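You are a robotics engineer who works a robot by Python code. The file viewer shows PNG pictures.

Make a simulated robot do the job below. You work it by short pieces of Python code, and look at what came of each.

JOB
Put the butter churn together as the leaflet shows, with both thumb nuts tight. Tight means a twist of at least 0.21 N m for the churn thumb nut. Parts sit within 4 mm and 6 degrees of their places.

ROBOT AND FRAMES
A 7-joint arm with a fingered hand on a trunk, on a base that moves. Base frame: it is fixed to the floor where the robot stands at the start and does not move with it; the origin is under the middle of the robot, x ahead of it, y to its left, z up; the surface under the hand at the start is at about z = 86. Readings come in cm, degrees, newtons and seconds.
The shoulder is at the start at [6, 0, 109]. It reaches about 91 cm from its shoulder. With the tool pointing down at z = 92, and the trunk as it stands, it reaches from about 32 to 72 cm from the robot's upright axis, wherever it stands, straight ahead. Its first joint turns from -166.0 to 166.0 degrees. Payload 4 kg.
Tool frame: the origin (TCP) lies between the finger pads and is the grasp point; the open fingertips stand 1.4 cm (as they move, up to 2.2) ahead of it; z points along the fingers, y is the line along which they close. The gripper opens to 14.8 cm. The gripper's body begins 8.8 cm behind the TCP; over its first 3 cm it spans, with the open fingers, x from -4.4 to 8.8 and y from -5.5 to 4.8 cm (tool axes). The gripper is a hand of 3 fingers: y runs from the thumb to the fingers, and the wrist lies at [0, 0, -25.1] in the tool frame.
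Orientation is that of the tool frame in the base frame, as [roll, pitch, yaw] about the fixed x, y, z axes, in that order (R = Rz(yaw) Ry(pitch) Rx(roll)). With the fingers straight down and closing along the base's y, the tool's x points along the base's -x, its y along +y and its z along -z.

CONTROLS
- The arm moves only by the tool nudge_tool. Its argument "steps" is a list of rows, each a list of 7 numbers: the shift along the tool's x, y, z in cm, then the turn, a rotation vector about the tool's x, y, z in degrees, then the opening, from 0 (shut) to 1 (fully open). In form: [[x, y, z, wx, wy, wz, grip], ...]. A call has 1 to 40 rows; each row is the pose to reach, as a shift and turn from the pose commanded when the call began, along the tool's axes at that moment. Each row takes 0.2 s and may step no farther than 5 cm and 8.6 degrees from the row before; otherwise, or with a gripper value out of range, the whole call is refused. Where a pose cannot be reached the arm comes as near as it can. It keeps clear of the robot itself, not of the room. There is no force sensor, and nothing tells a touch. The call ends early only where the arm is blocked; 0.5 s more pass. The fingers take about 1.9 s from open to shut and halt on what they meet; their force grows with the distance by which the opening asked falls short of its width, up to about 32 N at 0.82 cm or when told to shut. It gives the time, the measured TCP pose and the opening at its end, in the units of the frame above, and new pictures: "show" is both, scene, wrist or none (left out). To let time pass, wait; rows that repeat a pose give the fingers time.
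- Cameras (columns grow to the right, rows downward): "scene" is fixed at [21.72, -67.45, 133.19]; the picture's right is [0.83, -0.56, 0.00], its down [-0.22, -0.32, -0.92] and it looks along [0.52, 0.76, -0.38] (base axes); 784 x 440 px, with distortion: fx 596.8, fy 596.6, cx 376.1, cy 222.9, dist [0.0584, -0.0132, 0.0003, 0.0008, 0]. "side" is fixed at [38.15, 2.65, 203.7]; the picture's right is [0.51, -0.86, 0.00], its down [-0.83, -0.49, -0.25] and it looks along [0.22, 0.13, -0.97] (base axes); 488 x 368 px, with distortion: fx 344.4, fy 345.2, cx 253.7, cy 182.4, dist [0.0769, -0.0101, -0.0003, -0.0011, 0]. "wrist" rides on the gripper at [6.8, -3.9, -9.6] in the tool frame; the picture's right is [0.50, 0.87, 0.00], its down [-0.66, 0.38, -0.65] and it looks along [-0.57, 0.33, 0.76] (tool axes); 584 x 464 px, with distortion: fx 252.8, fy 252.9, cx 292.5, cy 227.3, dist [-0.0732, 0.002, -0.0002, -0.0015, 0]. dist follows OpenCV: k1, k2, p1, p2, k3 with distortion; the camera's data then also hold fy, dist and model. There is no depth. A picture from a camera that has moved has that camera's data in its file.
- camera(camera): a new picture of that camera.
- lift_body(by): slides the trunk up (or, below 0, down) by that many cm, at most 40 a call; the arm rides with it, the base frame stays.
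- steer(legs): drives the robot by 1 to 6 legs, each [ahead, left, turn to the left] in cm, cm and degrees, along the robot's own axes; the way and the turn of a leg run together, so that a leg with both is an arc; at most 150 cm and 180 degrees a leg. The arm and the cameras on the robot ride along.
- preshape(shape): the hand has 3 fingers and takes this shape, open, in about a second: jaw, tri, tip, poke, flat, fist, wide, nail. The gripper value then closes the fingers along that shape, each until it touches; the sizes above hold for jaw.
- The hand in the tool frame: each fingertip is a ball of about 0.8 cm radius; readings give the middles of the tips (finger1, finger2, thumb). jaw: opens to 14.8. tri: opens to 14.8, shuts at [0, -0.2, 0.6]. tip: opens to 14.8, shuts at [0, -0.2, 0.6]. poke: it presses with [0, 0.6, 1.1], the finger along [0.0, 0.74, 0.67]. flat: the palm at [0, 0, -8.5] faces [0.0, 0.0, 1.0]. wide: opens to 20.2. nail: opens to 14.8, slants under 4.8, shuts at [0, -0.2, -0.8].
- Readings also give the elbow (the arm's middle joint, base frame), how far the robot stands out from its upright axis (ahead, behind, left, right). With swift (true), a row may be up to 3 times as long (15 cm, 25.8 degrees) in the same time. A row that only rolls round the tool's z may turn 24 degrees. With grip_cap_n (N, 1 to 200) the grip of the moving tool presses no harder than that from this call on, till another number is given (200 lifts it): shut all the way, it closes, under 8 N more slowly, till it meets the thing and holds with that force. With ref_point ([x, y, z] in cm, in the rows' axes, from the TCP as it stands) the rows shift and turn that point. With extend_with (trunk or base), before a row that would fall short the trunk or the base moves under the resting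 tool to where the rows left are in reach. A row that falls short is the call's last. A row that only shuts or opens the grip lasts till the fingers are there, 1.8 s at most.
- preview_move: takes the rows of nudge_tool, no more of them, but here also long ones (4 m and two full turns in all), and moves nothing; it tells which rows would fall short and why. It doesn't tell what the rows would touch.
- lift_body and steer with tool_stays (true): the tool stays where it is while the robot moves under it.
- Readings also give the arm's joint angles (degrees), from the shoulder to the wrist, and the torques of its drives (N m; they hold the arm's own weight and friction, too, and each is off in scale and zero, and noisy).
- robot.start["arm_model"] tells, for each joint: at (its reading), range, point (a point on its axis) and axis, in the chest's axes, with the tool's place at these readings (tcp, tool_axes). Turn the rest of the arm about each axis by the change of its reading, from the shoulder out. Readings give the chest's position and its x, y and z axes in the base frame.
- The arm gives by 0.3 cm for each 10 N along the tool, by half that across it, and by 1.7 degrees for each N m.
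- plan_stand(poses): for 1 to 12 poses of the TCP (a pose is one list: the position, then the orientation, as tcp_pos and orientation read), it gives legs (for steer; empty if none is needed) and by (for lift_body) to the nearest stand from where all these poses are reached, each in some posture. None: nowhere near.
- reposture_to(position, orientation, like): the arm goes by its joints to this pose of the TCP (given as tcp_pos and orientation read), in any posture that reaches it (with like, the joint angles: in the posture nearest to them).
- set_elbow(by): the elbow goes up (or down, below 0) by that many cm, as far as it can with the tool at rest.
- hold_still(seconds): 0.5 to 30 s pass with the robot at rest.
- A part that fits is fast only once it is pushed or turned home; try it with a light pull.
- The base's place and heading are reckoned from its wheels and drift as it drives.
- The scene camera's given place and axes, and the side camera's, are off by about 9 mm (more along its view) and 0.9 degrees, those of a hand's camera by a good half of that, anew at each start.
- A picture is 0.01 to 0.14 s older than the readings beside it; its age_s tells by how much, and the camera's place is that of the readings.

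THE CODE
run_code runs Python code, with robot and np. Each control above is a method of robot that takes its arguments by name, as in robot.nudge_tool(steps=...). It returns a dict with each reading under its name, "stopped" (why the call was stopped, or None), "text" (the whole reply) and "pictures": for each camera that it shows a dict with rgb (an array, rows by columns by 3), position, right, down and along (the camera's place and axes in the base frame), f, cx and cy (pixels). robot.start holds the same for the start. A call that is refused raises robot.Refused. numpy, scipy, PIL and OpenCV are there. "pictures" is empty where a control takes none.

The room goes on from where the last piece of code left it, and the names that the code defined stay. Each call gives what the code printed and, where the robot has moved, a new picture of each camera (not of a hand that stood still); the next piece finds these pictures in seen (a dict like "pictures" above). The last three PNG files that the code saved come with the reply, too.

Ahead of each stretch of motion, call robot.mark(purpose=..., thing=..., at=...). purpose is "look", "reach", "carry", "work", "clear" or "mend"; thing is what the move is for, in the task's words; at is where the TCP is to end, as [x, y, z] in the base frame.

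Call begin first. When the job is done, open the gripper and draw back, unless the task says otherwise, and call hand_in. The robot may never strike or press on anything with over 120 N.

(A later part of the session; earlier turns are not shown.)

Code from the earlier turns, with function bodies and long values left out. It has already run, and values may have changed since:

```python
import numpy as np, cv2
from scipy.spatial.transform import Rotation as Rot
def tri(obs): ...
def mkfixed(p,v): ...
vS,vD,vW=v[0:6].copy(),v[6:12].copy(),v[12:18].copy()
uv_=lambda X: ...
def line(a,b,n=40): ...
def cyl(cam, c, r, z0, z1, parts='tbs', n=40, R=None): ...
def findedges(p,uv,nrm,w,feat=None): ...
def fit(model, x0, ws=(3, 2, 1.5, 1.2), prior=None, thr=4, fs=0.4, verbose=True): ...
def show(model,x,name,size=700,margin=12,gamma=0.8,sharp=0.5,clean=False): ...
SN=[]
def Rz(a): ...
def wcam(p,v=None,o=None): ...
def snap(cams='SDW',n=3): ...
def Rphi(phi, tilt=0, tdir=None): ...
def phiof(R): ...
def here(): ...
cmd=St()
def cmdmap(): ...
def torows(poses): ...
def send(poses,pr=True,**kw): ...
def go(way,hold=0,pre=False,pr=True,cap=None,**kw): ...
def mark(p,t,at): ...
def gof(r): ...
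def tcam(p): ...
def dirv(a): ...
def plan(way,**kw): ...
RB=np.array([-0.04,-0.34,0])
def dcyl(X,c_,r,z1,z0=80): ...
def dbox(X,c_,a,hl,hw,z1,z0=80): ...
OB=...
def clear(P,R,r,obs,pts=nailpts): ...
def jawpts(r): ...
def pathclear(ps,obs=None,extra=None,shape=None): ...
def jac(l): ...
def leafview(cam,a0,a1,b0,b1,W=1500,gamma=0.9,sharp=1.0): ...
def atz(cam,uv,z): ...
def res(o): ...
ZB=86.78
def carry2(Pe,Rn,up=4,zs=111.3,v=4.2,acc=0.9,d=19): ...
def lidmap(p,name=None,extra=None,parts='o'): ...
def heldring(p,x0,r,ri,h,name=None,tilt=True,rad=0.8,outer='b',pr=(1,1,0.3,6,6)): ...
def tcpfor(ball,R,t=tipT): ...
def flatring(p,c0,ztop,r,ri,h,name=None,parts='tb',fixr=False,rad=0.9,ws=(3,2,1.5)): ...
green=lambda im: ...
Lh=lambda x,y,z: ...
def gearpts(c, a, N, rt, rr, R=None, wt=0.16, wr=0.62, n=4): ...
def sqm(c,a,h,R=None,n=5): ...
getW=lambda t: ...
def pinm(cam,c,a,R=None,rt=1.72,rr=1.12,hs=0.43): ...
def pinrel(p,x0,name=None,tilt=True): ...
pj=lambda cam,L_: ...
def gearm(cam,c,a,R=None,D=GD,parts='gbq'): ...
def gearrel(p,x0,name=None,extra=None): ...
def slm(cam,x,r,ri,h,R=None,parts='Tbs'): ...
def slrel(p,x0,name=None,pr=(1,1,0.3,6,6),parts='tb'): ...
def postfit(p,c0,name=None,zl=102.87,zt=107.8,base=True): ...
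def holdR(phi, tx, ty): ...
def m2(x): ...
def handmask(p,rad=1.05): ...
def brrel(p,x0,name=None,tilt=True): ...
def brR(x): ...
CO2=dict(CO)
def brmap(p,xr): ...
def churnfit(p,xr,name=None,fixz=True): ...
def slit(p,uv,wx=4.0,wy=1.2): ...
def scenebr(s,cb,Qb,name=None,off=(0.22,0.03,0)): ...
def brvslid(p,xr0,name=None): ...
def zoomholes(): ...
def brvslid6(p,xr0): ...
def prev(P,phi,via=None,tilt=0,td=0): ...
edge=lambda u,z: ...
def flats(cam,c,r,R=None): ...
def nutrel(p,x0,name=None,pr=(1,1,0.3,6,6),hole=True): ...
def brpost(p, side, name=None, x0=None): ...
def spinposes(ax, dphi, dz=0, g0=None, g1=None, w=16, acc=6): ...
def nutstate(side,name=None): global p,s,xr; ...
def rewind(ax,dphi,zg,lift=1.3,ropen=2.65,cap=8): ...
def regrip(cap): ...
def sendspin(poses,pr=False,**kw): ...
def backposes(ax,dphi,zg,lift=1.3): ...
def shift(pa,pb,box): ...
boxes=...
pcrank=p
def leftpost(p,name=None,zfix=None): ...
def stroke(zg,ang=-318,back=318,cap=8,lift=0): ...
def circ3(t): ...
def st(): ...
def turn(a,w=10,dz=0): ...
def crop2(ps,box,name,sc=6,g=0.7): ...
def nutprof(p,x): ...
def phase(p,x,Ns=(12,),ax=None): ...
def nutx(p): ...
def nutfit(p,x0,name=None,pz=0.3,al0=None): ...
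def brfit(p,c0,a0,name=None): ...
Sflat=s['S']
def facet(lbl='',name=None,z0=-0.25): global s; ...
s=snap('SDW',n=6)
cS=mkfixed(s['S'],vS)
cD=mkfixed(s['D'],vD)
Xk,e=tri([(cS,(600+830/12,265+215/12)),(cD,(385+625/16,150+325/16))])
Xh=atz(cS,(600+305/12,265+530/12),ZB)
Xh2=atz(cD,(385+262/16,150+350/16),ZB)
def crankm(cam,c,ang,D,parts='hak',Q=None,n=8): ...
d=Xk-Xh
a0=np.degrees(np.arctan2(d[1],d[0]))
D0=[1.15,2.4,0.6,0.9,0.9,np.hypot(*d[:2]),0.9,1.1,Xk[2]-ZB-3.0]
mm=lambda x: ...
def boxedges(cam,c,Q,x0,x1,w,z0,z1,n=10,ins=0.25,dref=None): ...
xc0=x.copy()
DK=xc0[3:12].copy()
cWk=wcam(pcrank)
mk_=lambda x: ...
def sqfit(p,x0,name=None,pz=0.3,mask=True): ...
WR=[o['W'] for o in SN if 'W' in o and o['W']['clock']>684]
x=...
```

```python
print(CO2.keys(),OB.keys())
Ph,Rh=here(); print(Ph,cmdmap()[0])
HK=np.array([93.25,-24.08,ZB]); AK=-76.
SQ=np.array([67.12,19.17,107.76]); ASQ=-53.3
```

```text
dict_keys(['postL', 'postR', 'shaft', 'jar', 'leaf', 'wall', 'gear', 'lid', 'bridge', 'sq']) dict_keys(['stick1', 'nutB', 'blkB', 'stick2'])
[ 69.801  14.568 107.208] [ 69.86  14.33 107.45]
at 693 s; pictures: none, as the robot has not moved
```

```python
CC=np.array([64.80,23.70]); BA=-61.8
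def obsK(H,A):
    return dict(hub=lambda X:dcyl(X,H,1.17,H[2]+2.33),arm=lambda X:dbox(X,H+1.0*0+2.42*dirv(A),A,3.45,0.9,H[2]+2.95,H[2]+2.33),knob=lambda X:dcyl(X,H+4.97*dirv(A),1.03,H[2]+6.2,H[2]+2.95))
CO3=dict(sq=lambda X:dbox(X,SQ,ASQ,0.524,0.524,107.78),postR=lambda X:dcyl(X,[69.82,14.42],0.4,107.8),nutR=lambda X:dcyl(X,[69.82,14.42],1.46,107.05),nutL=lambda X:dcyl(X,[59.8,32.95],1.46,107.8),
         bridge=lambda X:dbox(X,CC,BA,11.92,1.7,105.7),lid=CO2['lid'],leaf=CO2['leaf'],wall=CO2['wall'],stick1=OB['stick1'],board=lambda X:X[:,2]-ZB)
Pc,Rc=cmdmap()
PHI=AK-60
rel=[(Pc+[0.03,0.08,0.05],Rphi(-118),gof(2.05)),(Pc+[0.03,0.05,0.45],Rphi(-119),gof(2.35)),(Pc+[0.03,0,1.3],Rphi(-121),gof(2.5))]
hov=np.array([HK[0],HK[1],92.0])
def planfrom(p0,way,**kw):
    sv=(cmd.P.copy(),cmd.R.copy(),cmd.g); P0,R0=cmdmap(); Q=cmd.R@R0.T
    cmd.P=cmd.P+Q@(p0[0]-P0); cmd.R=Q@p0[1]; cmd.g=p0[2]
    try: return plan(way,**kw)
    finally: cmd.P,cmd.R,cmd.g=sv
way=[dict(P=np.array([70.3,13.8,110.6]),R=Rphi(-123),g=gof(2.7)),dict(P=np.array([76.5,3.5,110.0]),R=Rphi(-127),g=gof(3.0)),dict(P=hov+[-1.0,3.0,4.0],R=Rphi(PHI)),dict(P=hov,R=Rphi(PHI))]
ps=rel+planfrom(rel[-1],way,v=4.0,acc=1.0)
for P,R,g in ps: print(P.round(1),round(phiof(R)),round(g,2))
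g_=cmd.g; cmd.g=gof(1.75); print(pathclear(ps,{**CO3,**obsK(HK,AK)})); cmd.g=g_
print(robot.preview_move(steps=torows(ps+[(np.array([HK[0],HK[1],88.6]),Rphi(PHI),0.3)]))['text'])
```

```text
[ 69.9  14.4 107.5] -118 0.17
[ 69.9  14.4 107.9] -119 0.21
[ 69.9  14.3 108.8] -121 0.23
[ 70.1  14.  109.8] -122 0.24
[ 70.9  12.8 110.5] -123 0.26
[ 72.5  10.1 110.4] -124 0.27
[ 74.5   6.8 110.2] -126 0.28
[ 76.5   3.5 109.6] -127 0.3
[ 78.5   0.4 108.2] -128 0.3
[ 80.4  -2.7 106.5] -129 0.3
[ 82.4  -5.7 104.8] -130 0.3
[ 84.3  -8.7 103.1] -131 0.3
[ 86.3 -11.7 101.3] -133 0.3
[ 88.2 -14.7  99.6] -134 0.3
[ 90.1 -17.8  97.9] -135 0.3
[ 91.9 -20.6  96.1] -136 0.3
[ 92.7 -22.4  94.2] -136 0.3
[ 93.1 -23.6  92.7] -136 0.3
[ 93.2 -24.1  92. ] -136 0.3
{'sq': (0.32, 1), 'postR': (0.42, 0), 'nutR': (-0.64, 0), 'nutL': (13.66, 1), 'bridge': (0.24, 0), 'lid': (3.04, 0), 'leaf': (12.77, 11), 'wall': (11.57, 18), 'stick1': (6.81, 18), 'board': (3.7, 18), 'hub': (2.01, 18), 'arm': (1.46, 18), 'knob': (2.38, 18)}
every row is in reach
fingertips at the last pose, as now bent (base frame): [[96.5, -23.9, 88.0], [93.5, -25.0, 87.9], [94.5, -21.9, 88.0]]
at 693 s; pictures: scene, wrist, side
```

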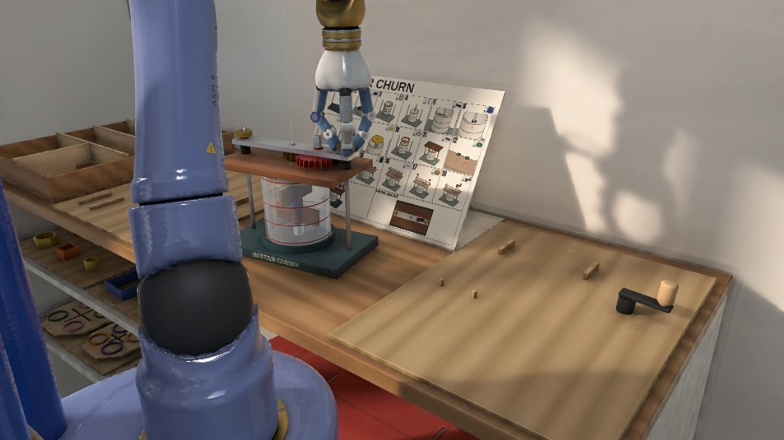

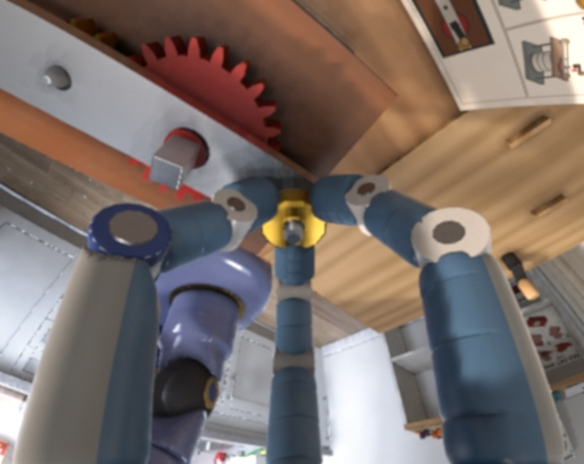

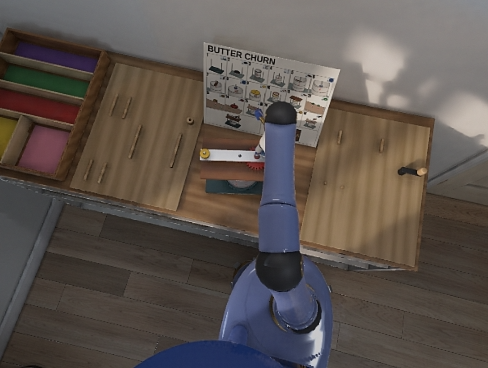

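```python
print(clear(np.array([69.88,14.45,107.2]),Rphi(-118),2.15,{'sq':CO3['sq']},jawpts))
mark('clear','right thumb nut',[69.9,14.3,108.8])
send([(Pc,Rc,gof(2.15))]+rel[1:2],pr=False); st()
mark('reach','crank',[HK[0],HK[1],88.7])
send(ps[2:],pr=False); st()
s=snap('SW'); p=s['W']; Ph,Rh=here(); print(Ph,cmdmap()[0])
for k,b in boxes.items(): print(k,shift(Sflat,s['S'],b))
cw=wcam(p); handmask(p,1.05)
mk_=lambda x:crankm(cw,[x[0],x[1],x[2]],x[3],x[4:13],n=10)
xk=fit(mk_,[HK[0],HK[1],ZB,AK,*DK],ws=(6,4,3,2,1.2),thr=3,prior=[1,1,0.1,3]+[0.05]*9); show(mk_,xk,'c.png',800,gamma=0.6,clean=True)
```

```text
{'sq': 0.19}
694.4 phi cmd -119.0 meas -118.9 [ 69.86  14.39 107.74] cmd-meas [ 0.03 -0.01  0.16] c [-0.09  0.1 ] r 2.19 nut [69.83 14.26] q7 86.1 tq7 -0.04 [[1.87, 1.07, 0.52], [-2.05, 1.09, 0.59], [-0.06, -2.09, 0.43]]
698.2 phi cmd -136.0 meas -136.2 [ 93.26 -24.13  91.76] cmd-meas [-0.01  0.05  0.24] c [-0.03 -0.01] r 3.00 nut [ 93.22 -24.13] q7 47.6 tq7 -0.02 [[2.56, 1.5, 0.53], [-2.61, 1.53, 0.58], [-0.03, -3.01, 0.65]]
[ 93.208 -24.049  91.808] [ 93.25 -24.08  92.  ]
baseR (array([0.15, 0.2 ], dtype=float32), 0.965)
baseF (array([0.21, 0.67], dtype=float32), 0.637)
lidcorner None
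lidback (array([0.01, 0.16], dtype=float32), 0.501)
sleeveR None
brL (array([ 0.03, -0.02], dtype=float32), 0.999)
topL (array([ 0.05, -0.02], dtype=float32), 0.996)
leaf (array([-0. ,  0.2], dtype=float32), 0.724)
fit [ 92.974 -24.271  86.793 -70.338   1.189   2.329   0.625   0.901   1.102   4.693   0.864   1.028   3.357] sd [0.051 0.052 0.124 0.228 0.018 0.042 0.057 0.02  0.026 0.055 0.038 0.016 0.045] med 0.16 n 96 / 152
at 698 s; pictures: scene, wrist, side, c.png
```

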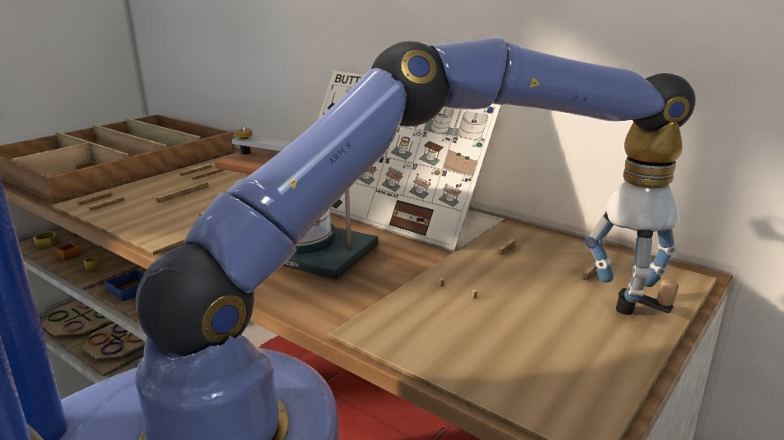

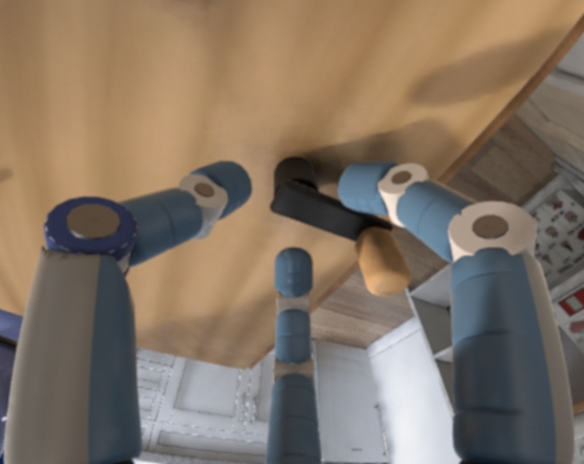

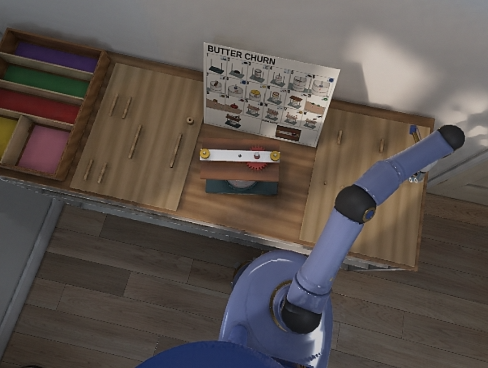

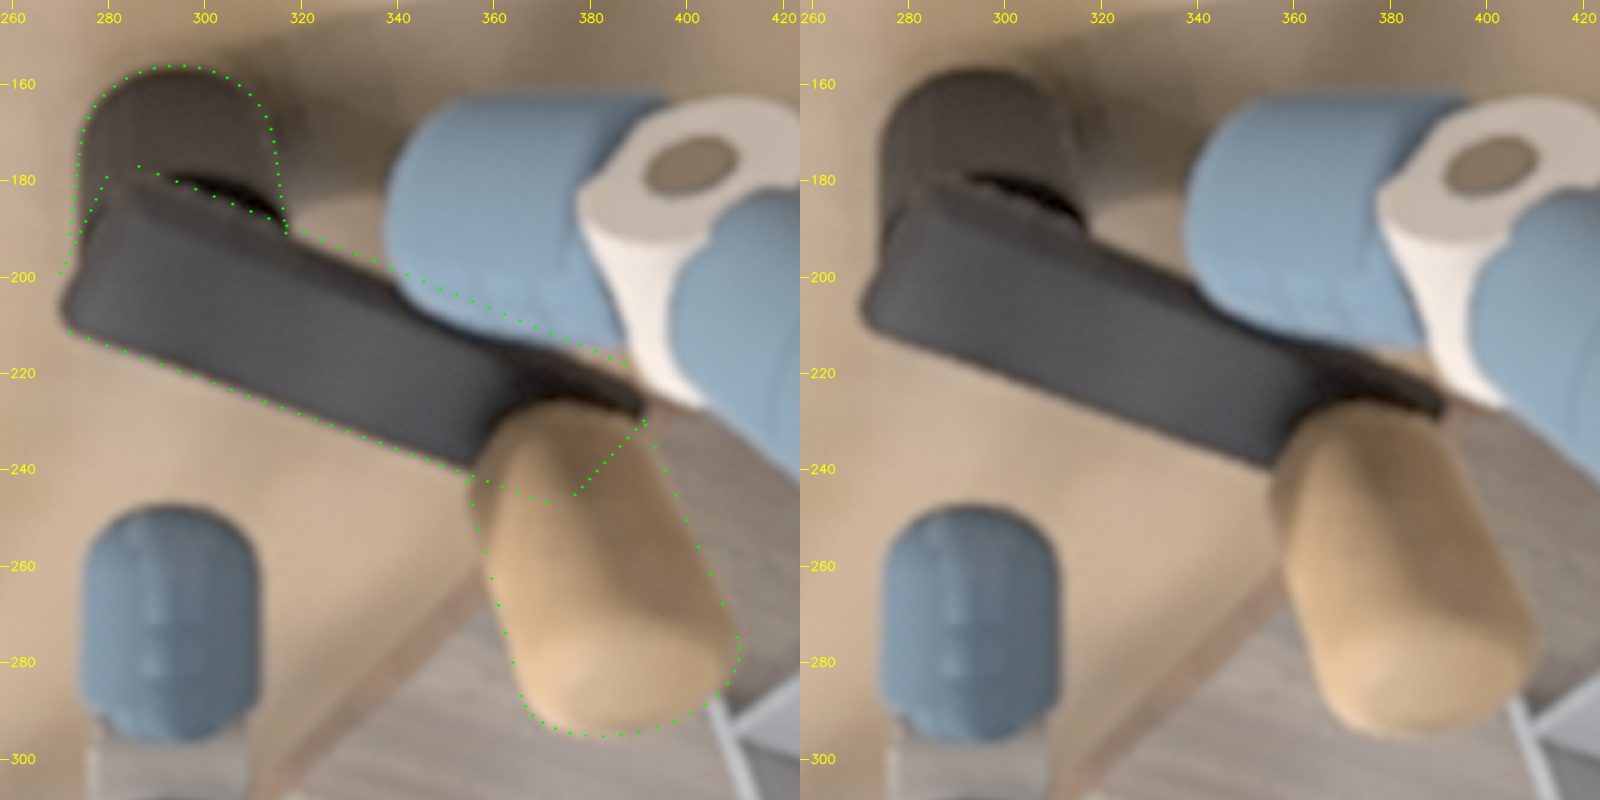

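```python
pk1=p
A_=atz(cw,(273.5,211.5),ZB+2.95); B_=atz(cw,(355,240.5),ZB+2.95); C_=atz(cw,(318,191.5),ZB+2.33); D_=atz(cw,(389,223.5),ZB+2.33)
for a,b in((A_,B_),(C_,D_)): print(a.round(2),b.round(2),np.degrees(np.arctan2(*(b-a)[1::-1])))
def mj(x):
    D=x[3:12]
    return crankm(cw,[x[0],x[1],x[12]],x[2],D,n=10)+crankm(cS,[x[13],x[14],ZB],x[2],D)+crankm(cD,[x[15],x[16],ZB],x[2],D,n=4)+crankm(cWk,[x[17],x[18],ZB],x[2],D,'a')
best=[]
for a0,dx in((-73,0.0),(-74.5,-0.1),(-72,-0.1)):
    x=fit(mj,[92.98+dx,-24.27,a0,1.17,2.33,0.62,0.85,1.0,4.9,0.9,1.03,3.25,ZB,93.38,-23.72,93.3,-23.82,93.19,-24.11],ws=(3,2,1.5,1.2),thr=3,prior=[1,1,3]+[0.3]*9+[0.1]+[1]*6)
    best.append(x)
show(mj,best[0],'c.png',600,gamma=0.6)
```

```text
[ 91.88 -23.83  89.73] [ 93.56 -28.51  89.73] -70.23412600590119
[ 94.05 -24.9   89.11] [ 95.46 -29.4   89.11] -72.60300793011965
fit [ 92.985 -24.257 -73.045   1.183   2.232   0.698   0.84    1.062   4.954   0.882   1.056   3.14   86.819  93.4   -23.713  93.272 -23.863  93.244 -24.126] sd [0.019 0.021 0.212 0.011 0.031 0.039 0.011 0.019 0.027 0.031 0.01  0.027 0.043 0.035 0.026 0.046 0.044 0.012 0.02 ] med 0.21 n 268 / 400
fit [ 92.986 -24.218 -73.466   1.151   2.203   0.815   0.79    1.001   4.972   0.862   1.053   3.083  86.797  93.358 -23.724  93.235 -23.813  93.169 -24.087] sd [0.021 0.022 0.219 0.012 0.029 0.038 0.009 0.02  0.027 0.032 0.014 0.032 0.047 0.036 0.025 0.048 0.044 0.011 0.021] med 0.25 n 270 / 400
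fit [ 92.975 -24.248 -72.886   1.178   2.252   0.677   0.845   1.056   4.961   0.879   1.058   3.151  86.813  93.385 -23.718  93.258 -23.863  93.243 -24.12 ] sd [0.019 0.024 0.215 0.015 0.033 0.041 0.011 0.02  0.027 0.031 0.01  0.028 0.043 0.038 0.026 0.048 0.044 0.012 0.02 ] med 0.24 n 268 / 400
at 698 s; pictures: c.png
```

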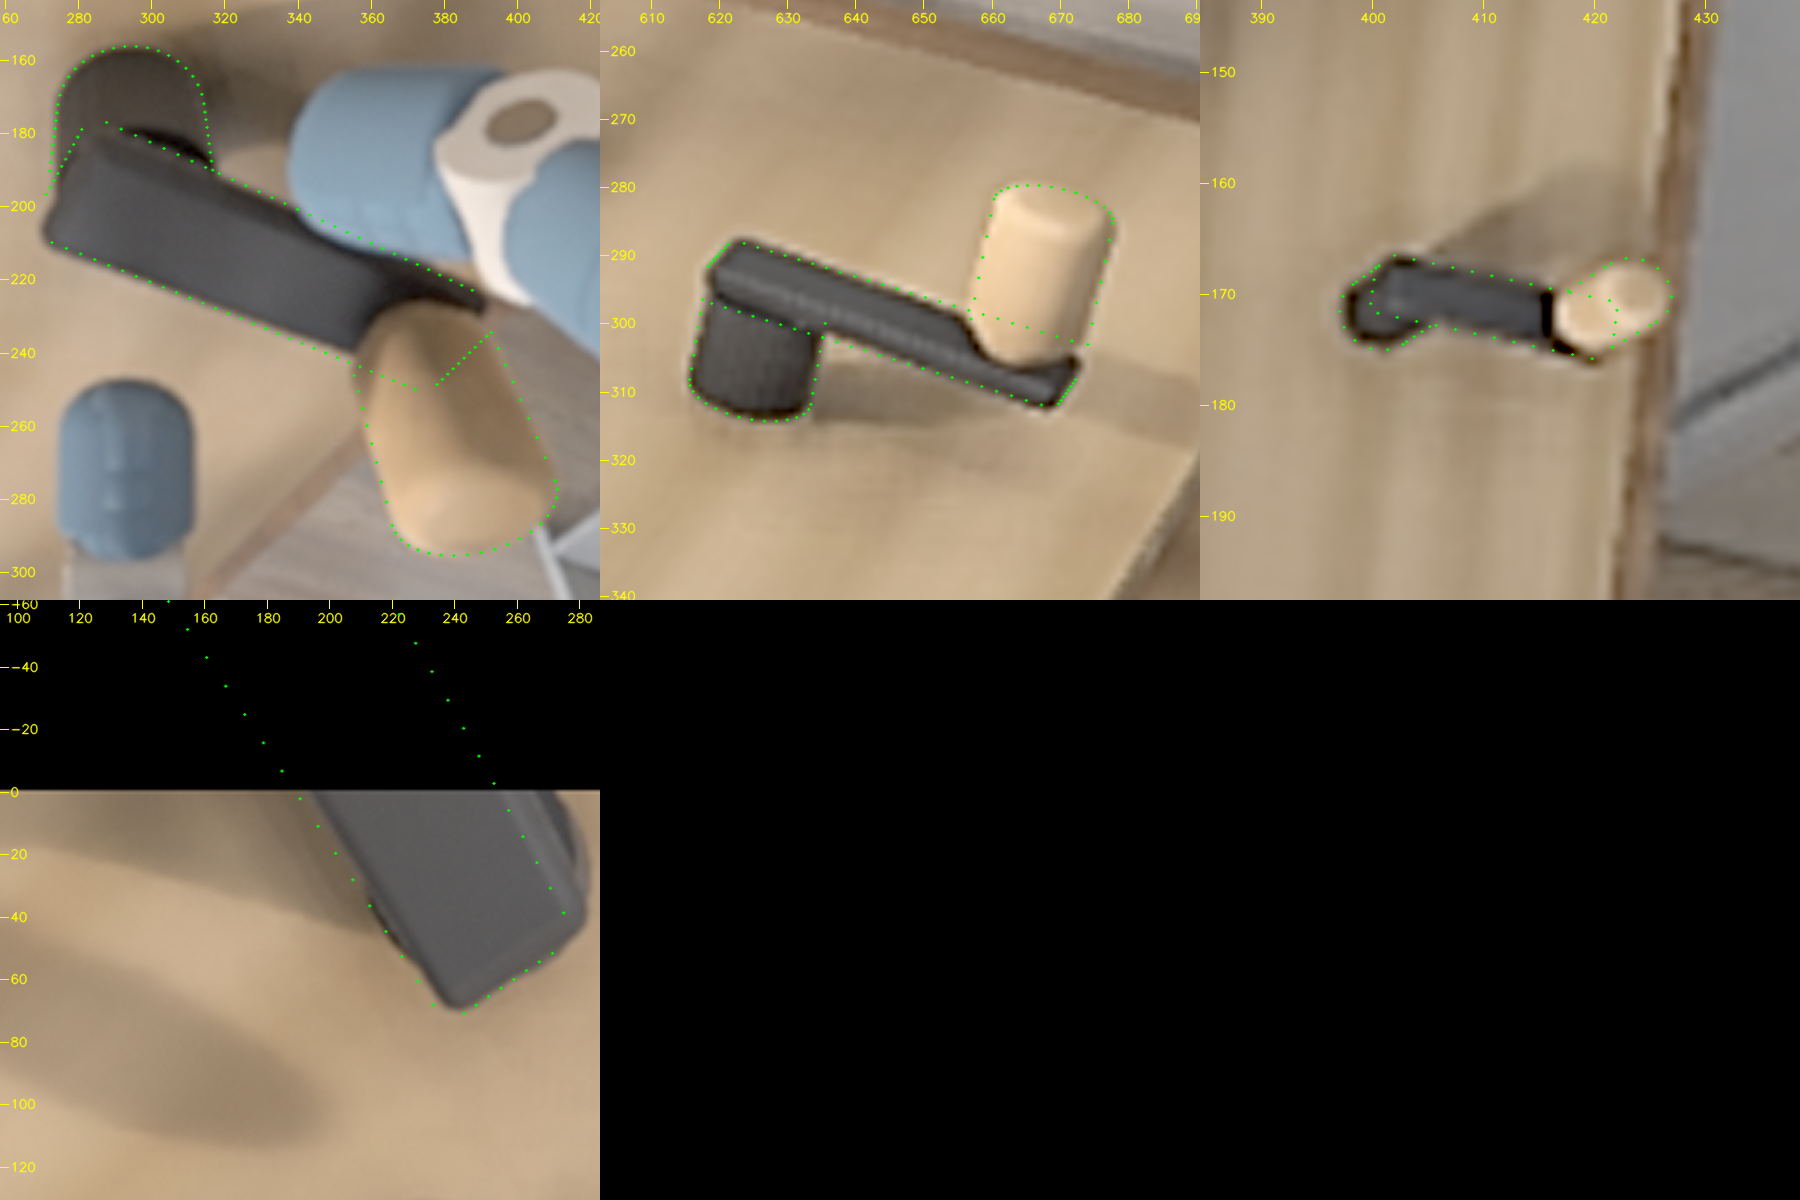

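```python
def crank2(cam,c,Q,D,parts='hak',n=8,sel=None):
    rh,h,t,w,a,L,b,rk,hk,w2=D; c=np.array(c,float); o=[]
    if 'h' in parts: o+=cyl(cam,c,rh,0,h-0.5,'bs',4*n,Q)
    if 'a' in parts:
        for k in boxedges(cam,c,Q,-a,L+b,w,h,h+t,n):
            q=(k-c)@Q; q[:,1]*=1+(w2/w-1)*q[:,0]/L; o.append(c+q@Q.T)
    if 'k' in parts: o+=cyl(cam,c+Q@[L,0,0],rk,h+t+0.3,h+t+hk-0.3,'s',4*n,Q)+cyl(cam,c+Q@[L,0,0],rk-0.08,h+t,h+t+hk-0.08,'T',4*n,Q)+cyl(cam,c+Q@[L,0,0],rk-0.05,h+t+0.05,h+t+hk,'b',2*n,Q)
    return [(cam,k) for k in o]
for parts in ('hk','hak'):
    def mj(x):
        D=x[3:13]
        return crank2(cw,[x[0],x[1],x[13]],Rz(x[2]),D,parts,n=10)+crank2(cS,[x[14],x[15],ZB],Rz(x[2]+x[18]),D,parts)+crank2(cD,[x[16],x[17],ZB],Rz(x[2]+x[19]),D,parts,n=4)
    x=fit(mj,[92.98,-24.25,-72,1.17,2.3,0.62,0.87,1.0,4.95,0.85,1.05,3.2,0.76,ZB,93.38,-23.72,93.3,-23.82,-2,-2],ws=(2.5,2,1.5,1.2),thr=3,prior=[1,1,3]+[0.2]*10+[0.1]+[1]*4+[2,2])
show(mj,x,'c.png',700,gamma=0.6); xk=x.copy()
```

```text
fit [ 92.975 -24.274 -73.468   1.187   2.418   0.734   0.87    1.      4.917   0.85    1.054   2.999   0.76   86.782  93.395 -23.702  93.311 -23.864   1.467  -1.092] sd [0.033 0.033 0.303 0.012 0.251 0.25  0.267 0.267 0.025 0.267 0.011 0.037 0.267 0.086 0.037 0.027 0.07  0.041 1.623 1.017] med 0.18 n 158 / 182
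fit [ 92.826 -24.345 -72.283   1.177   2.379   0.621   0.937   1.032   4.973   0.906   1.06    3.378   0.761  86.47   93.357 -23.746  93.257 -23.838  -4.985  -1.313] sd [0.029 0.028 0.22  0.012 0.044 0.049 0.019 0.021 0.028 0.035 0.009 0.041 0.027 0.067 0.036 0.026 0.052 0.045 0.84  0.982] med 0.2 n 276 / 358
at 698 s; pictures: none, as the robot has not moved
```

View c.png

```text
The path c.png is not an absolute path, it should start with `/`. Maybe you meant /c.png?
```

```python
show(lambda x:crank2(cw,[x[0],x[1],x[13]],Rz(x[2]),x[3:13],'hak',n=10),xk,'d.png',900,gamma=0.5,clean=True)
import os; print(os.getcwd())
```

```text
/workdir/runs/start0
at 698 s; pictures: d.png
```

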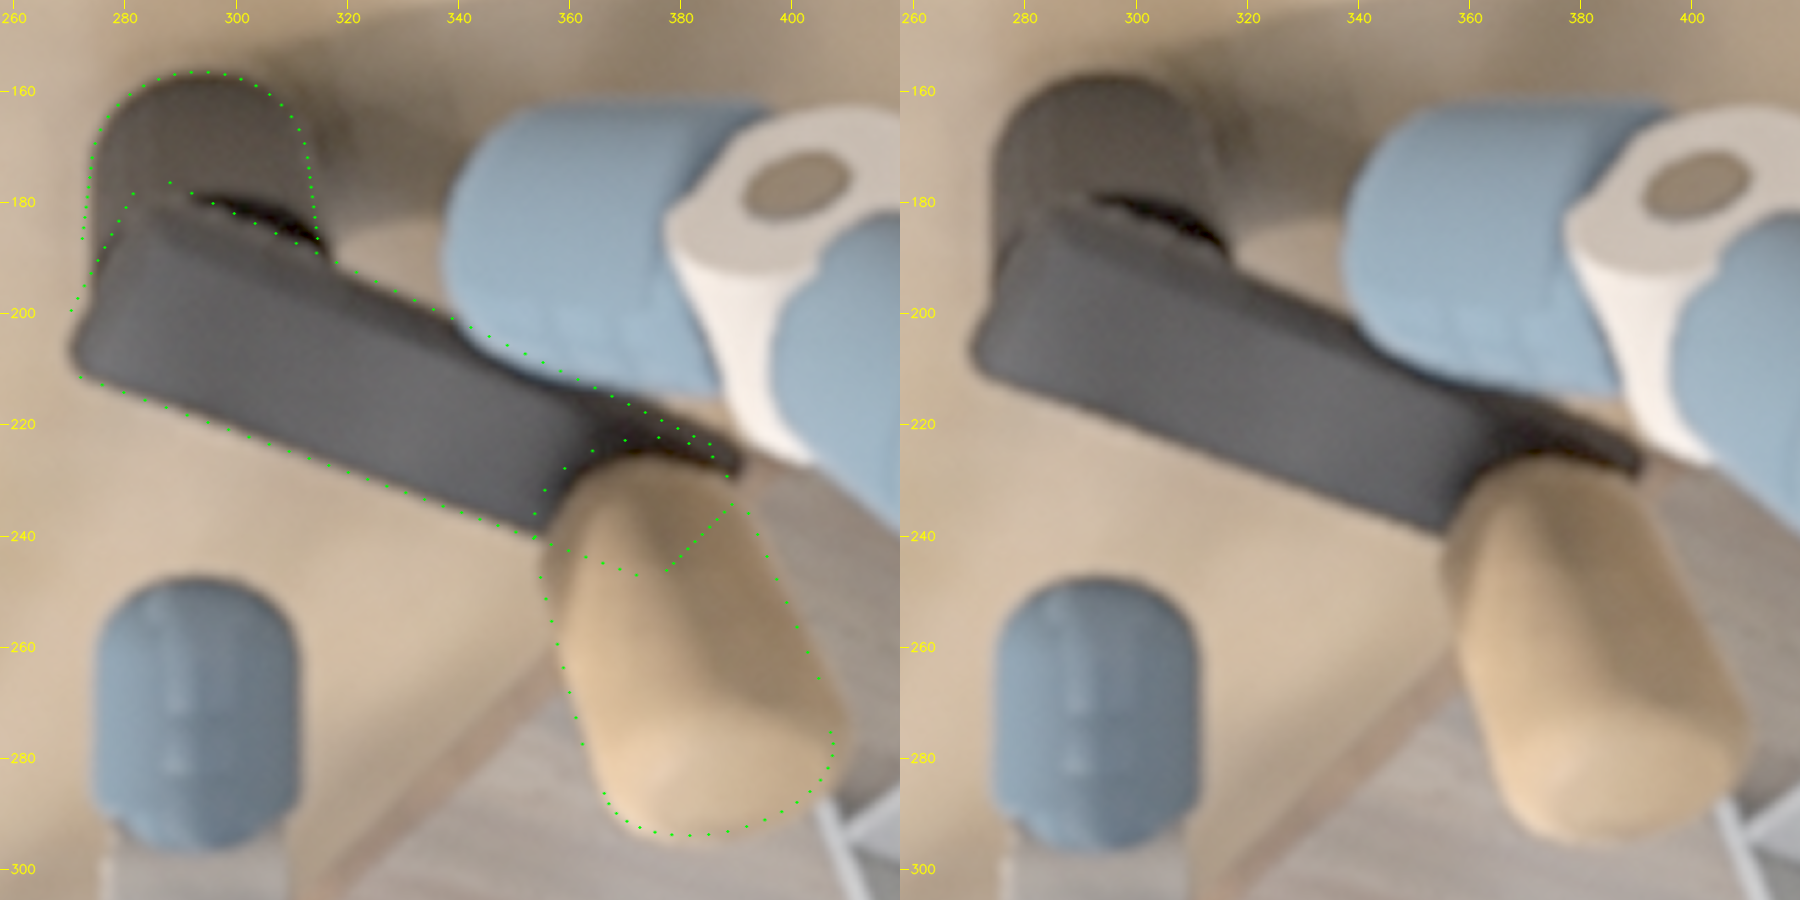

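```python
DK2=xk[3:13].copy(); DK2[[1,2,3,8,9]]=[2.36,0.64,0.88,3.15,0.77]
PHI=-132.7; tg=np.array([93.02,-24.30,88.87])
go([dict(P=tg+[0,0,1.6],R=Rphi(PHI),g=gof(2.8)),dict(P=tg,R=Rphi(PHI),g=gof(2.6))],v=1.2,acc=0.6,pr=False); st()
s=snap('SW'); p=s['W']; Ph,Rh=here(); print(Ph,cmdmap()[0]); pk2=p
def krel(p,x0,name=None,parts='hak',pr=(1,1,0.3,3,0.01,0.01),ws=(4,3,2,1.5,1.2)):
    ct=tcam(p); handmask(p,1.0)
    def mm(x): return crank2(ct,x[:3],Rot.from_rotvec(np.radians([x[4],x[5],0])).as_matrix()@Rz(x[3]),DK2,parts,n=12)
    x=fit(mm,x0,ws=ws,thr=3,prior=list(pr))
    if name: show(mm,x,name,800,gamma=0.5,clean=True)
    return x
xr=krel(p,[0,0,-1.9,60,0,0],'c.png')
```

```text
699.5 phi cmd -132.7 meas -132.9 [ 93.01 -24.21  88.87] cmd-meas [ 0.01 -0.09  0.  ] c [-0.01 -0.04] r 2.43 nut [ 92.99 -24.18] q7 43.1 tq7 -0.01 [[2.11, 1.16, 0.48], [-2.11, 1.18, 0.48], [0.04, -2.47, 0.49]]
[ 92.938 -24.328  88.666] [ 93.02 -24.3   88.87]
fit [-0.051  0.011 -1.826 60.833 -0.001 -0.001] sd [0.011 0.008 0.007 0.152 0.013 0.013] med 0.36 n 95 / 192
at 699 s; pictures: scene, wrist, side, c.png
```

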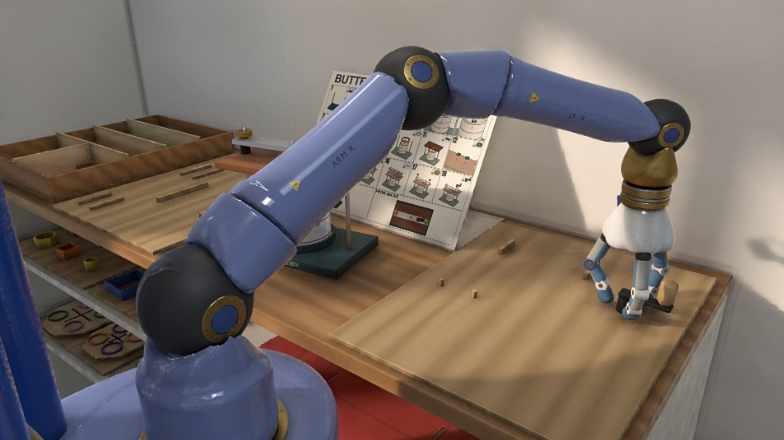

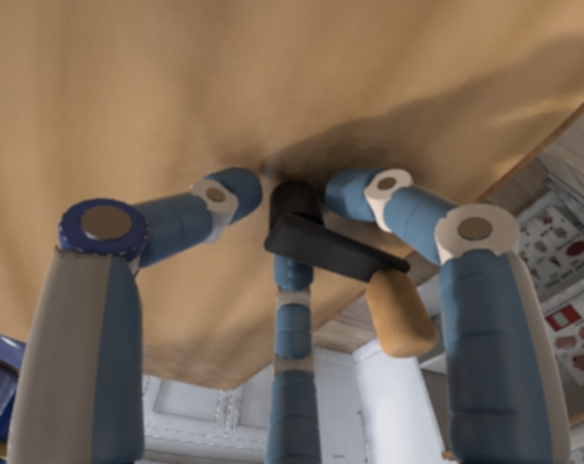

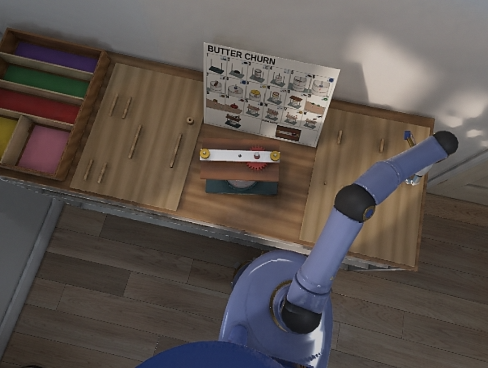

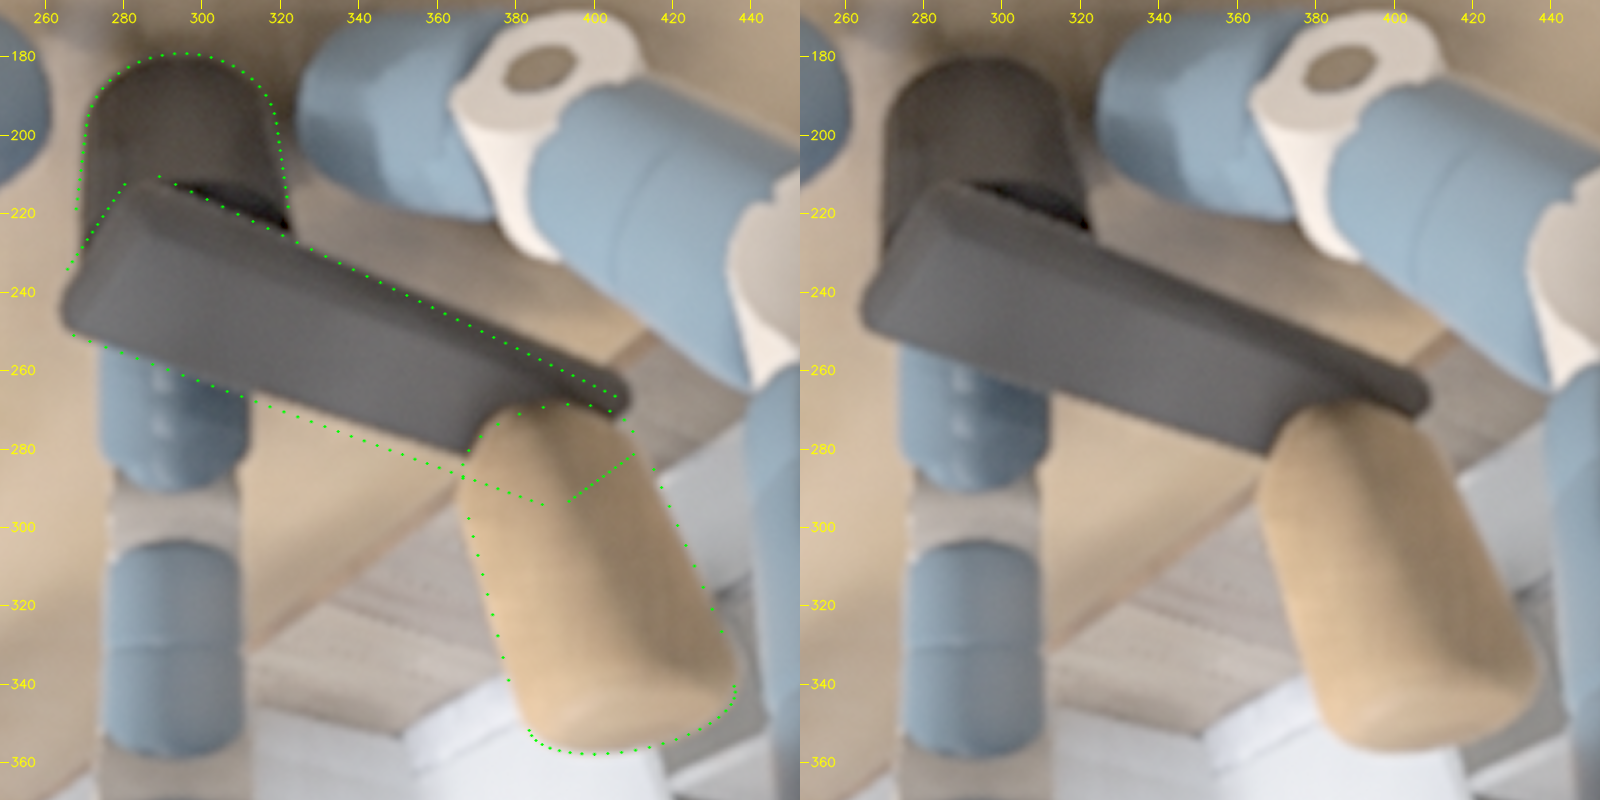

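```python
def edgeline(cam,uv0,uv1,z,n=25,w=3):
    uv=np.linspace(uv0,uv1,n); t=(np.array(uv1)-uv0)/np.linalg.norm(np.array(uv1)-uv0); nn=np.tile([-t[1],t[0]],(n,1))
    off,sg=findedges(cam.p,uv,nn,w,None); q=uv+off[:,None]*nn; X=np.array([atz(cam,a,z) for a in q[sg>4]]); c=X.mean(0); d=np.linalg.svd(X-c)[2][0]; d*=np.sign(d@(X[-1]-X[0]))
    return np.degrees(np.arctan2(d[1],d[0])),c,np.std((X-c)@[-d[1],d[0],0]),q[sg>4]
cw2=wcam(pk2); pk2['mask'][:]=False; pk1['mask'][:]=False; cw=wcam(pk1)
for cam,a,b,z in ((cw2,(270,251.5),(364,280.5),ZB+2.95),(cw2,(327,227),(402,259),ZB+2.4),(cw,(275,212),(353,239.5),ZB+2.95),(cw,(319,192),(338,199.5),ZB+2.4),(cS,(626,288),(654,298.2),ZB+2.95),(cS,(637,302),(666,312),ZB+2.4)):
    r=edgeline(cam,np.array(a,float),np.array(b,float),z); print('%.1f'%r[0],r[1].round(2),'rms %.3f'%r[2],len(r[3]))
def crank3(cam,c,Q,D,parts='hak',n=8):
    rh,h,t,w,a,L,b,rk,hk,gap=D; c=np.array(c,float); o=[]
    if 'h' in parts: o+=cyl(cam,c,rh,0.1,h-0.6,'s',4*n,Q)+cyl(cam,c,rh-0.03,0.03,h,'b',4*n,Q)
    if 'a' in parts:
        E=boxedges(cam,c,Q,-a,L+b,w,h,h+t,n)
        for k in E:
            q=(k-c)@Q
            if len(k)==3*n: o.append(c+(q[0]*[0,1,1]+np.linspace(-0.6,3.3,3*n)[:,None]*[1,0,0]+([1.8,0,0] if abs(q[0,2]-h)<1e-6 else [0,0,0]))@Q.T)
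            elif q[0,0]<0: o.append(k)
    if 'k' in parts: o+=cyl(cam,c+Q@[L,0,0],rk,h+t+0.5,h+t+hk-0.3,'s',4*n,Q)+cyl(cam,c+Q@[L,0,0],rk-0.08,h+t,h+t+hk-0.08,'T',4*n,Q)+cyl(cam,c+Q@[L,0,0],rk-0.08,h+t+gap,h+t+hk,'b',2*n,Q)
    return [(cam,k) for k in o]
def mj(x):
    D=x[3:13]; T=Rot.from_rotvec(np.radians([0,x[21],0])).as_matrix(); f=lambda a:Rz(a)@T
    return crank3(cw2,[x[0],x[1],x[13]],f(x[2]),D,n=12)+crank3(cw,[x[18],x[19],x[20]],f(x[2]),D,n=10)+crank3(cS,[x[14],x[15],ZB],f(x[2]),D)+crank3(cD,[x[16],x[17],ZB],f(x[2]),D,n=4)
for tl in (0.01,3):
    x=fit(mj,[92.98,-24.29,-70.5,1.16,2.36,0.62,0.82,1.0,4.95,0.85,1.05,3.25,0.2,ZB+.05,93.38,-23.72,93.3,-23.82,92.98,-24.25,ZB,0],ws=(3,2,1.5,1.2),thr=3,prior=[1,1,3]+[0.2]*10+[0.1]+[1]*6+[0.1,tl])
show(mj,x,'c.png',600,gamma=0.5)
```

```text
-67.2 [ 92.69 -26.1   89.73] rms 0.030 25
-69.0 [ 94.8  -26.81  89.18] rms 0.011 25
-70.3 [ 92.66 -26.09  89.73] rms 0.012 25
-71.1 [ 94.28 -25.45  89.18] rms 0.013 25
-79.4 [ 94.62 -24.84  89.73] rms 0.020 25
-79.5 [ 93.34 -27.52  89.18] rms 0.023 25
fit [ 92.998 -24.254 -71.212   1.17    2.234   0.871   0.762   0.987   4.881   0.85    1.021   3.113   0.062  86.847  93.255 -23.777  93.21  -23.894  93.046 -24.155  86.962   0.004] sd [0.017 0.02  0.157 0.01  0.037 0.055 0.021 0.015 0.023 0.267 0.008 0.028 0.032 0.034 0.034 0.022 0.047 0.047 0.02  0.021 0.046 0.015] med 0.24 n 387 / 516
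fit [ 92.963 -24.222 -72.226   1.162   2.483   0.562   0.858   1.11    4.654   0.85    1.079   3.551   0.589  86.77   93.315 -23.676  93.21  -23.798  92.927 -24.192  86.779   4.086] sd [0.015 0.02  0.151 0.007 0.029 0.036 0.015 0.017 0.02  0.267 0.005 0.024 0.027 0.03  0.033 0.022 0.041 0.048 0.018 0.02  0.038 0.214] med 0.18 n 439 / 516
at 699 s; pictures: c.png
```

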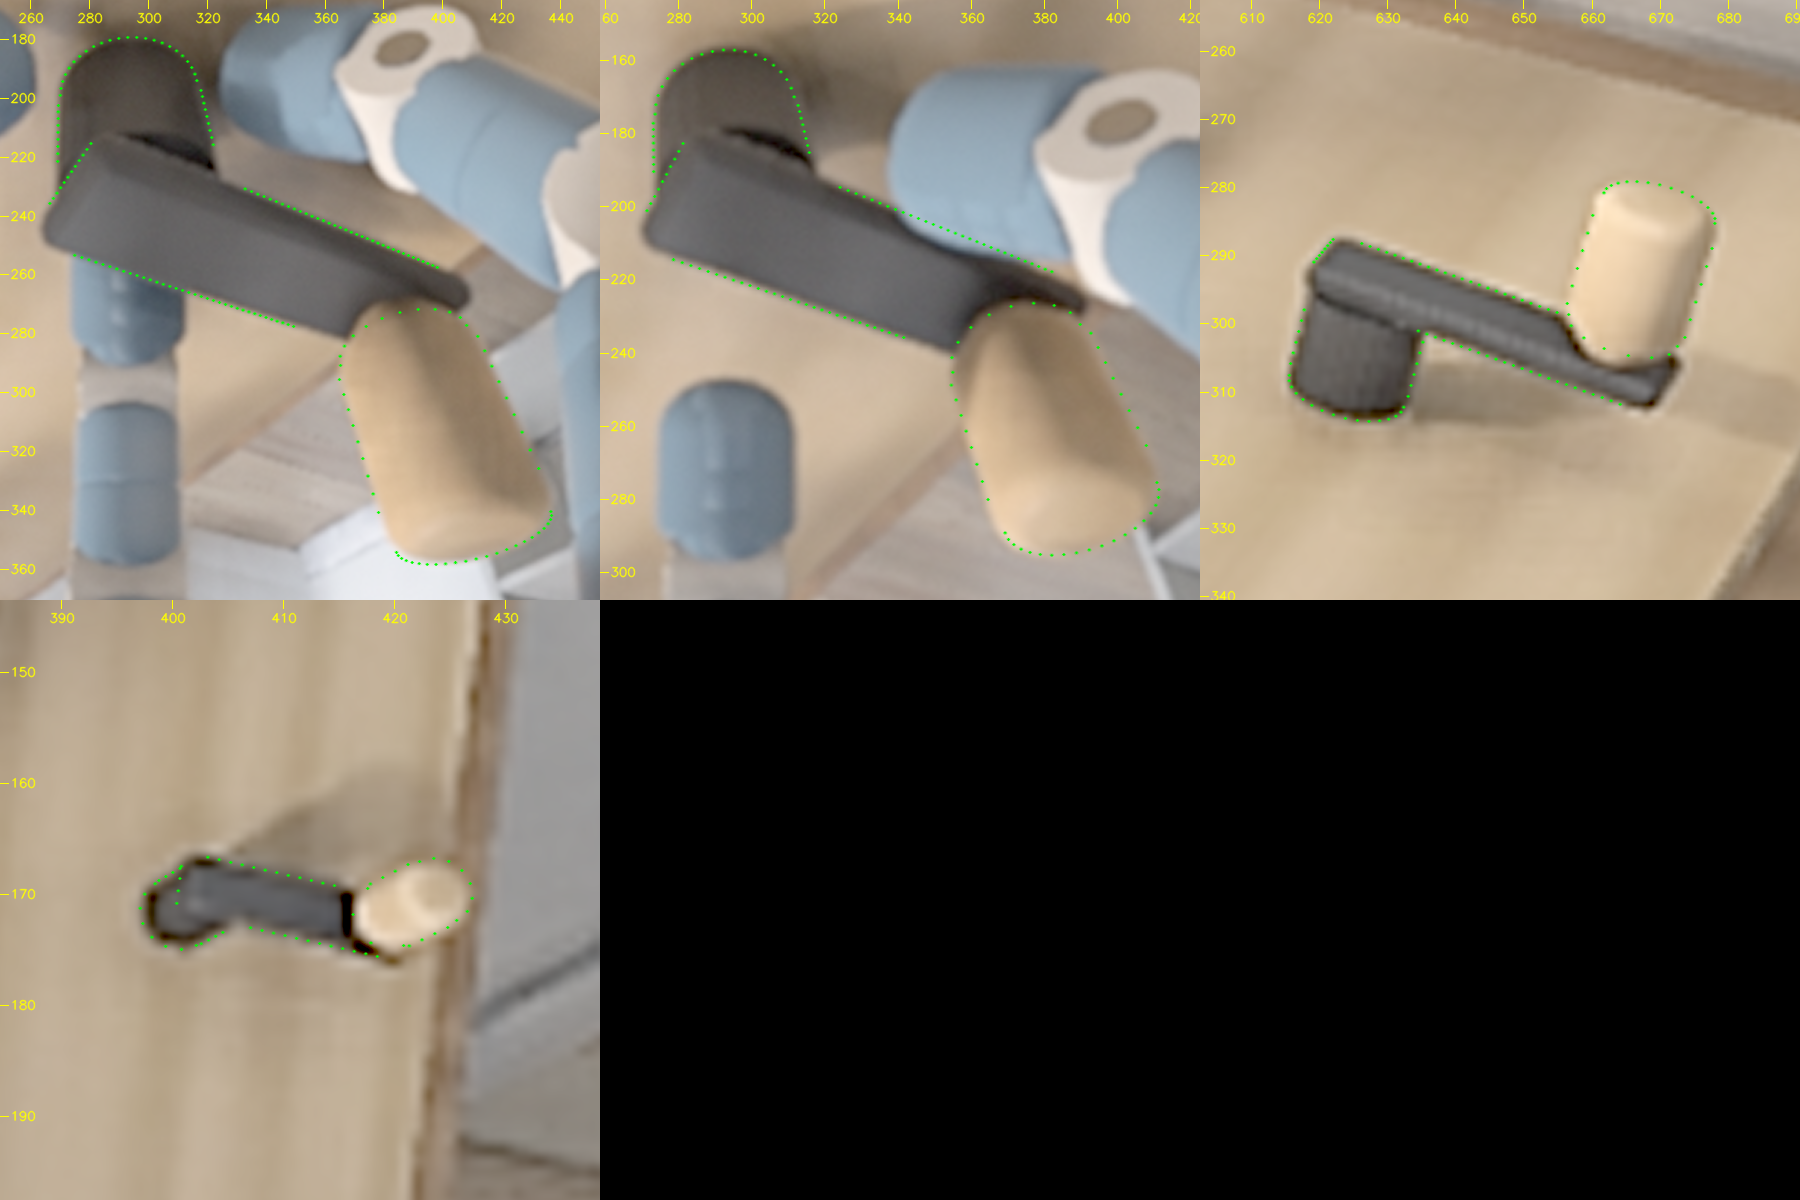

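```python
def mj(x):
    D=x[3:13]; T=Rot.from_rotvec(np.radians([x[22],x[21],0])).as_matrix(); f=lambda a:Rz(a)@T
    return crank3(cw2,[x[0],x[1],x[13]],f(x[2]),D,n=12)+crank3(cw,[x[18],x[19],x[20]],f(x[2]),D,n=10)+crank3(cS,[x[14],x[15],ZB+0.06],f(x[2]),D)+crank3(cD,[x[16],x[17],ZB+0.06],f(x[2]),D,n=4)+crank3(cWk,[x[23],x[24],ZB+0.06],f(x[2]),D,'a')[:0]
x0=np.r_[x,0,93.2,-24.1]; x0[12]=0.25
for i in range(2):
    x0=fit(mj,x0,ws=(3,2,1.5,1.2),thr=3,prior=[1,1,3]+[0.2]*10+[0.1]+[1]*6+[0.1,3,3,1,1])
xj=x0.copy(); DK3=xj[3:13].copy(); show(mj,xj,'c.png',700,gamma=0.5)
# has it leaned like this all along?
old=[o['S'] for o in SN if 'S' in o]
for o in (old[0],old[len(old)//3],old[2*len(old)//3]): print(o['clock'],shift(o,cS.p,(650,272,685,315)),shift(o,cS.p,(608,282,640,320)))
```

```text
fit [ 92.969 -24.225 -72.097   1.166   2.462   0.569   0.852   1.114   4.646   0.85    1.072   3.552   0.499  86.784  93.25  -23.722  93.195 -23.79   92.937 -24.186  86.817   4.079   0.236  93.2
 -24.1  ] sd [0.018 0.02  0.183 0.008 0.029 0.036 0.016 0.016 0.022 0.267 0.005 0.024 0.029 0.032 0.037 0.024 0.044 0.048 0.019 0.02  0.039 0.212 0.262 1.333 1.333] med 0.18 n 435 / 516
fit [ 93.016 -24.181 -72.119   1.16    2.501   0.551   0.859   1.111   4.66    0.85    1.076   3.529   0.571  86.797  93.232 -23.733  93.211 -23.785  92.973 -24.164  86.804   4.047   0.764  93.2
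 -24.1  ] sd [0.018 0.02  0.184 0.008 0.029 0.036 0.016 0.016 0.022 0.267 0.006 0.024 0.026 0.028 0.033 0.022 0.042 0.046 0.019 0.019 0.036 0.209 0.262 1.333 1.333] med 0.18 n 440 / 516
0 (array([0.05, 0.08], dtype=float32), 0.999) (array([0.16, 0.  ], dtype=float32), 0.967)
232.0 (array([-0.16,  0.23], dtype=float32), 0.973) (array([ 0.25, -0.24], dtype=float32), 0.938)
470.5 (array([0.24, 0.69], dtype=float32), 0.839) (array([ 0.01, -0.  ], dtype=float32), 0.992)
at 699 s; pictures: none, as the robot has not moved
```

```python
Pc,Rc=cmdmap(); Pn=Pc+[0.08,0,0.03]; Rn=Rphi(-132.2,4.0,108)
send([(Pn,Rn,gof(2.35))]+[(Pn,Rn,0)]*4,pr=False,grip_cap_n=10); st()
mark('carry','crank',[SQ[0],SQ[1],107.8])
go([dict(P=Pn+[-0.1,0.2,3.0],R=Rphi(-132.2))],v=1.3,acc=0.6,pr=False); st()
s=snap('SW'); p=s['W']; Ph,Rh=here(); pk3=p
def Qk(x): return Rz(x[3])@Rot.from_rotvec(np.radians([x[4],x[5],0])).as_matrix()
def krel(p,x0,name=None,parts='hak',pr=(1,1,0.3,3,3,3),ws=(4,3,2,1.5,1.2)):
    ct=tcam(p); handmask(p,0.9)
    mm=lambda x:crank3(ct,x[:3],Qk(x),DK3,parts,n=12)
    x=fit(mm,x0,ws=ws,thr=3,prior=list(pr))
    if name: show(mm,x,name,800,gamma=0.5,clean=True)
    return x
xr=krel(p,[0,0,-1.88,60,0,0],'c.png')
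```

```text
701.4 phi cmd -132.3 meas -132.5 [ 93.06 -24.25  88.66] cmd-meas [ 0.04 -0.05  0.24] c [-0.13  0.06] r 1.78 nut [ 92.95 -24.35] q7 42.0 tq7 -0.02 [[1.47, 0.85, 0.53], [-1.66, 0.98, 0.54], [0.05, -1.71, 0.59]]
702.8 phi cmd -132.2 meas -132.3 [ 92.93 -24.17  91.8 ] cmd-meas [0.07 0.07 0.1 ] c [-0.07  0.1 ] r 1.81 nut [ 92.89 -24.29] q7 43.8 tq7 -0.03 [[1.56, 0.89, 0.63], [-1.65, 1.0, 0.49], [0.05, -1.71, 0.59]]
fit [ 0.108  0.034 -1.939 62.481 -0.011  0.208] sd [0.019 0.011 0.018 0.254 0.272 0.272] med 0.17 n 120 / 180
at 703 s; pictures: scene, wrist, side, c.png
```

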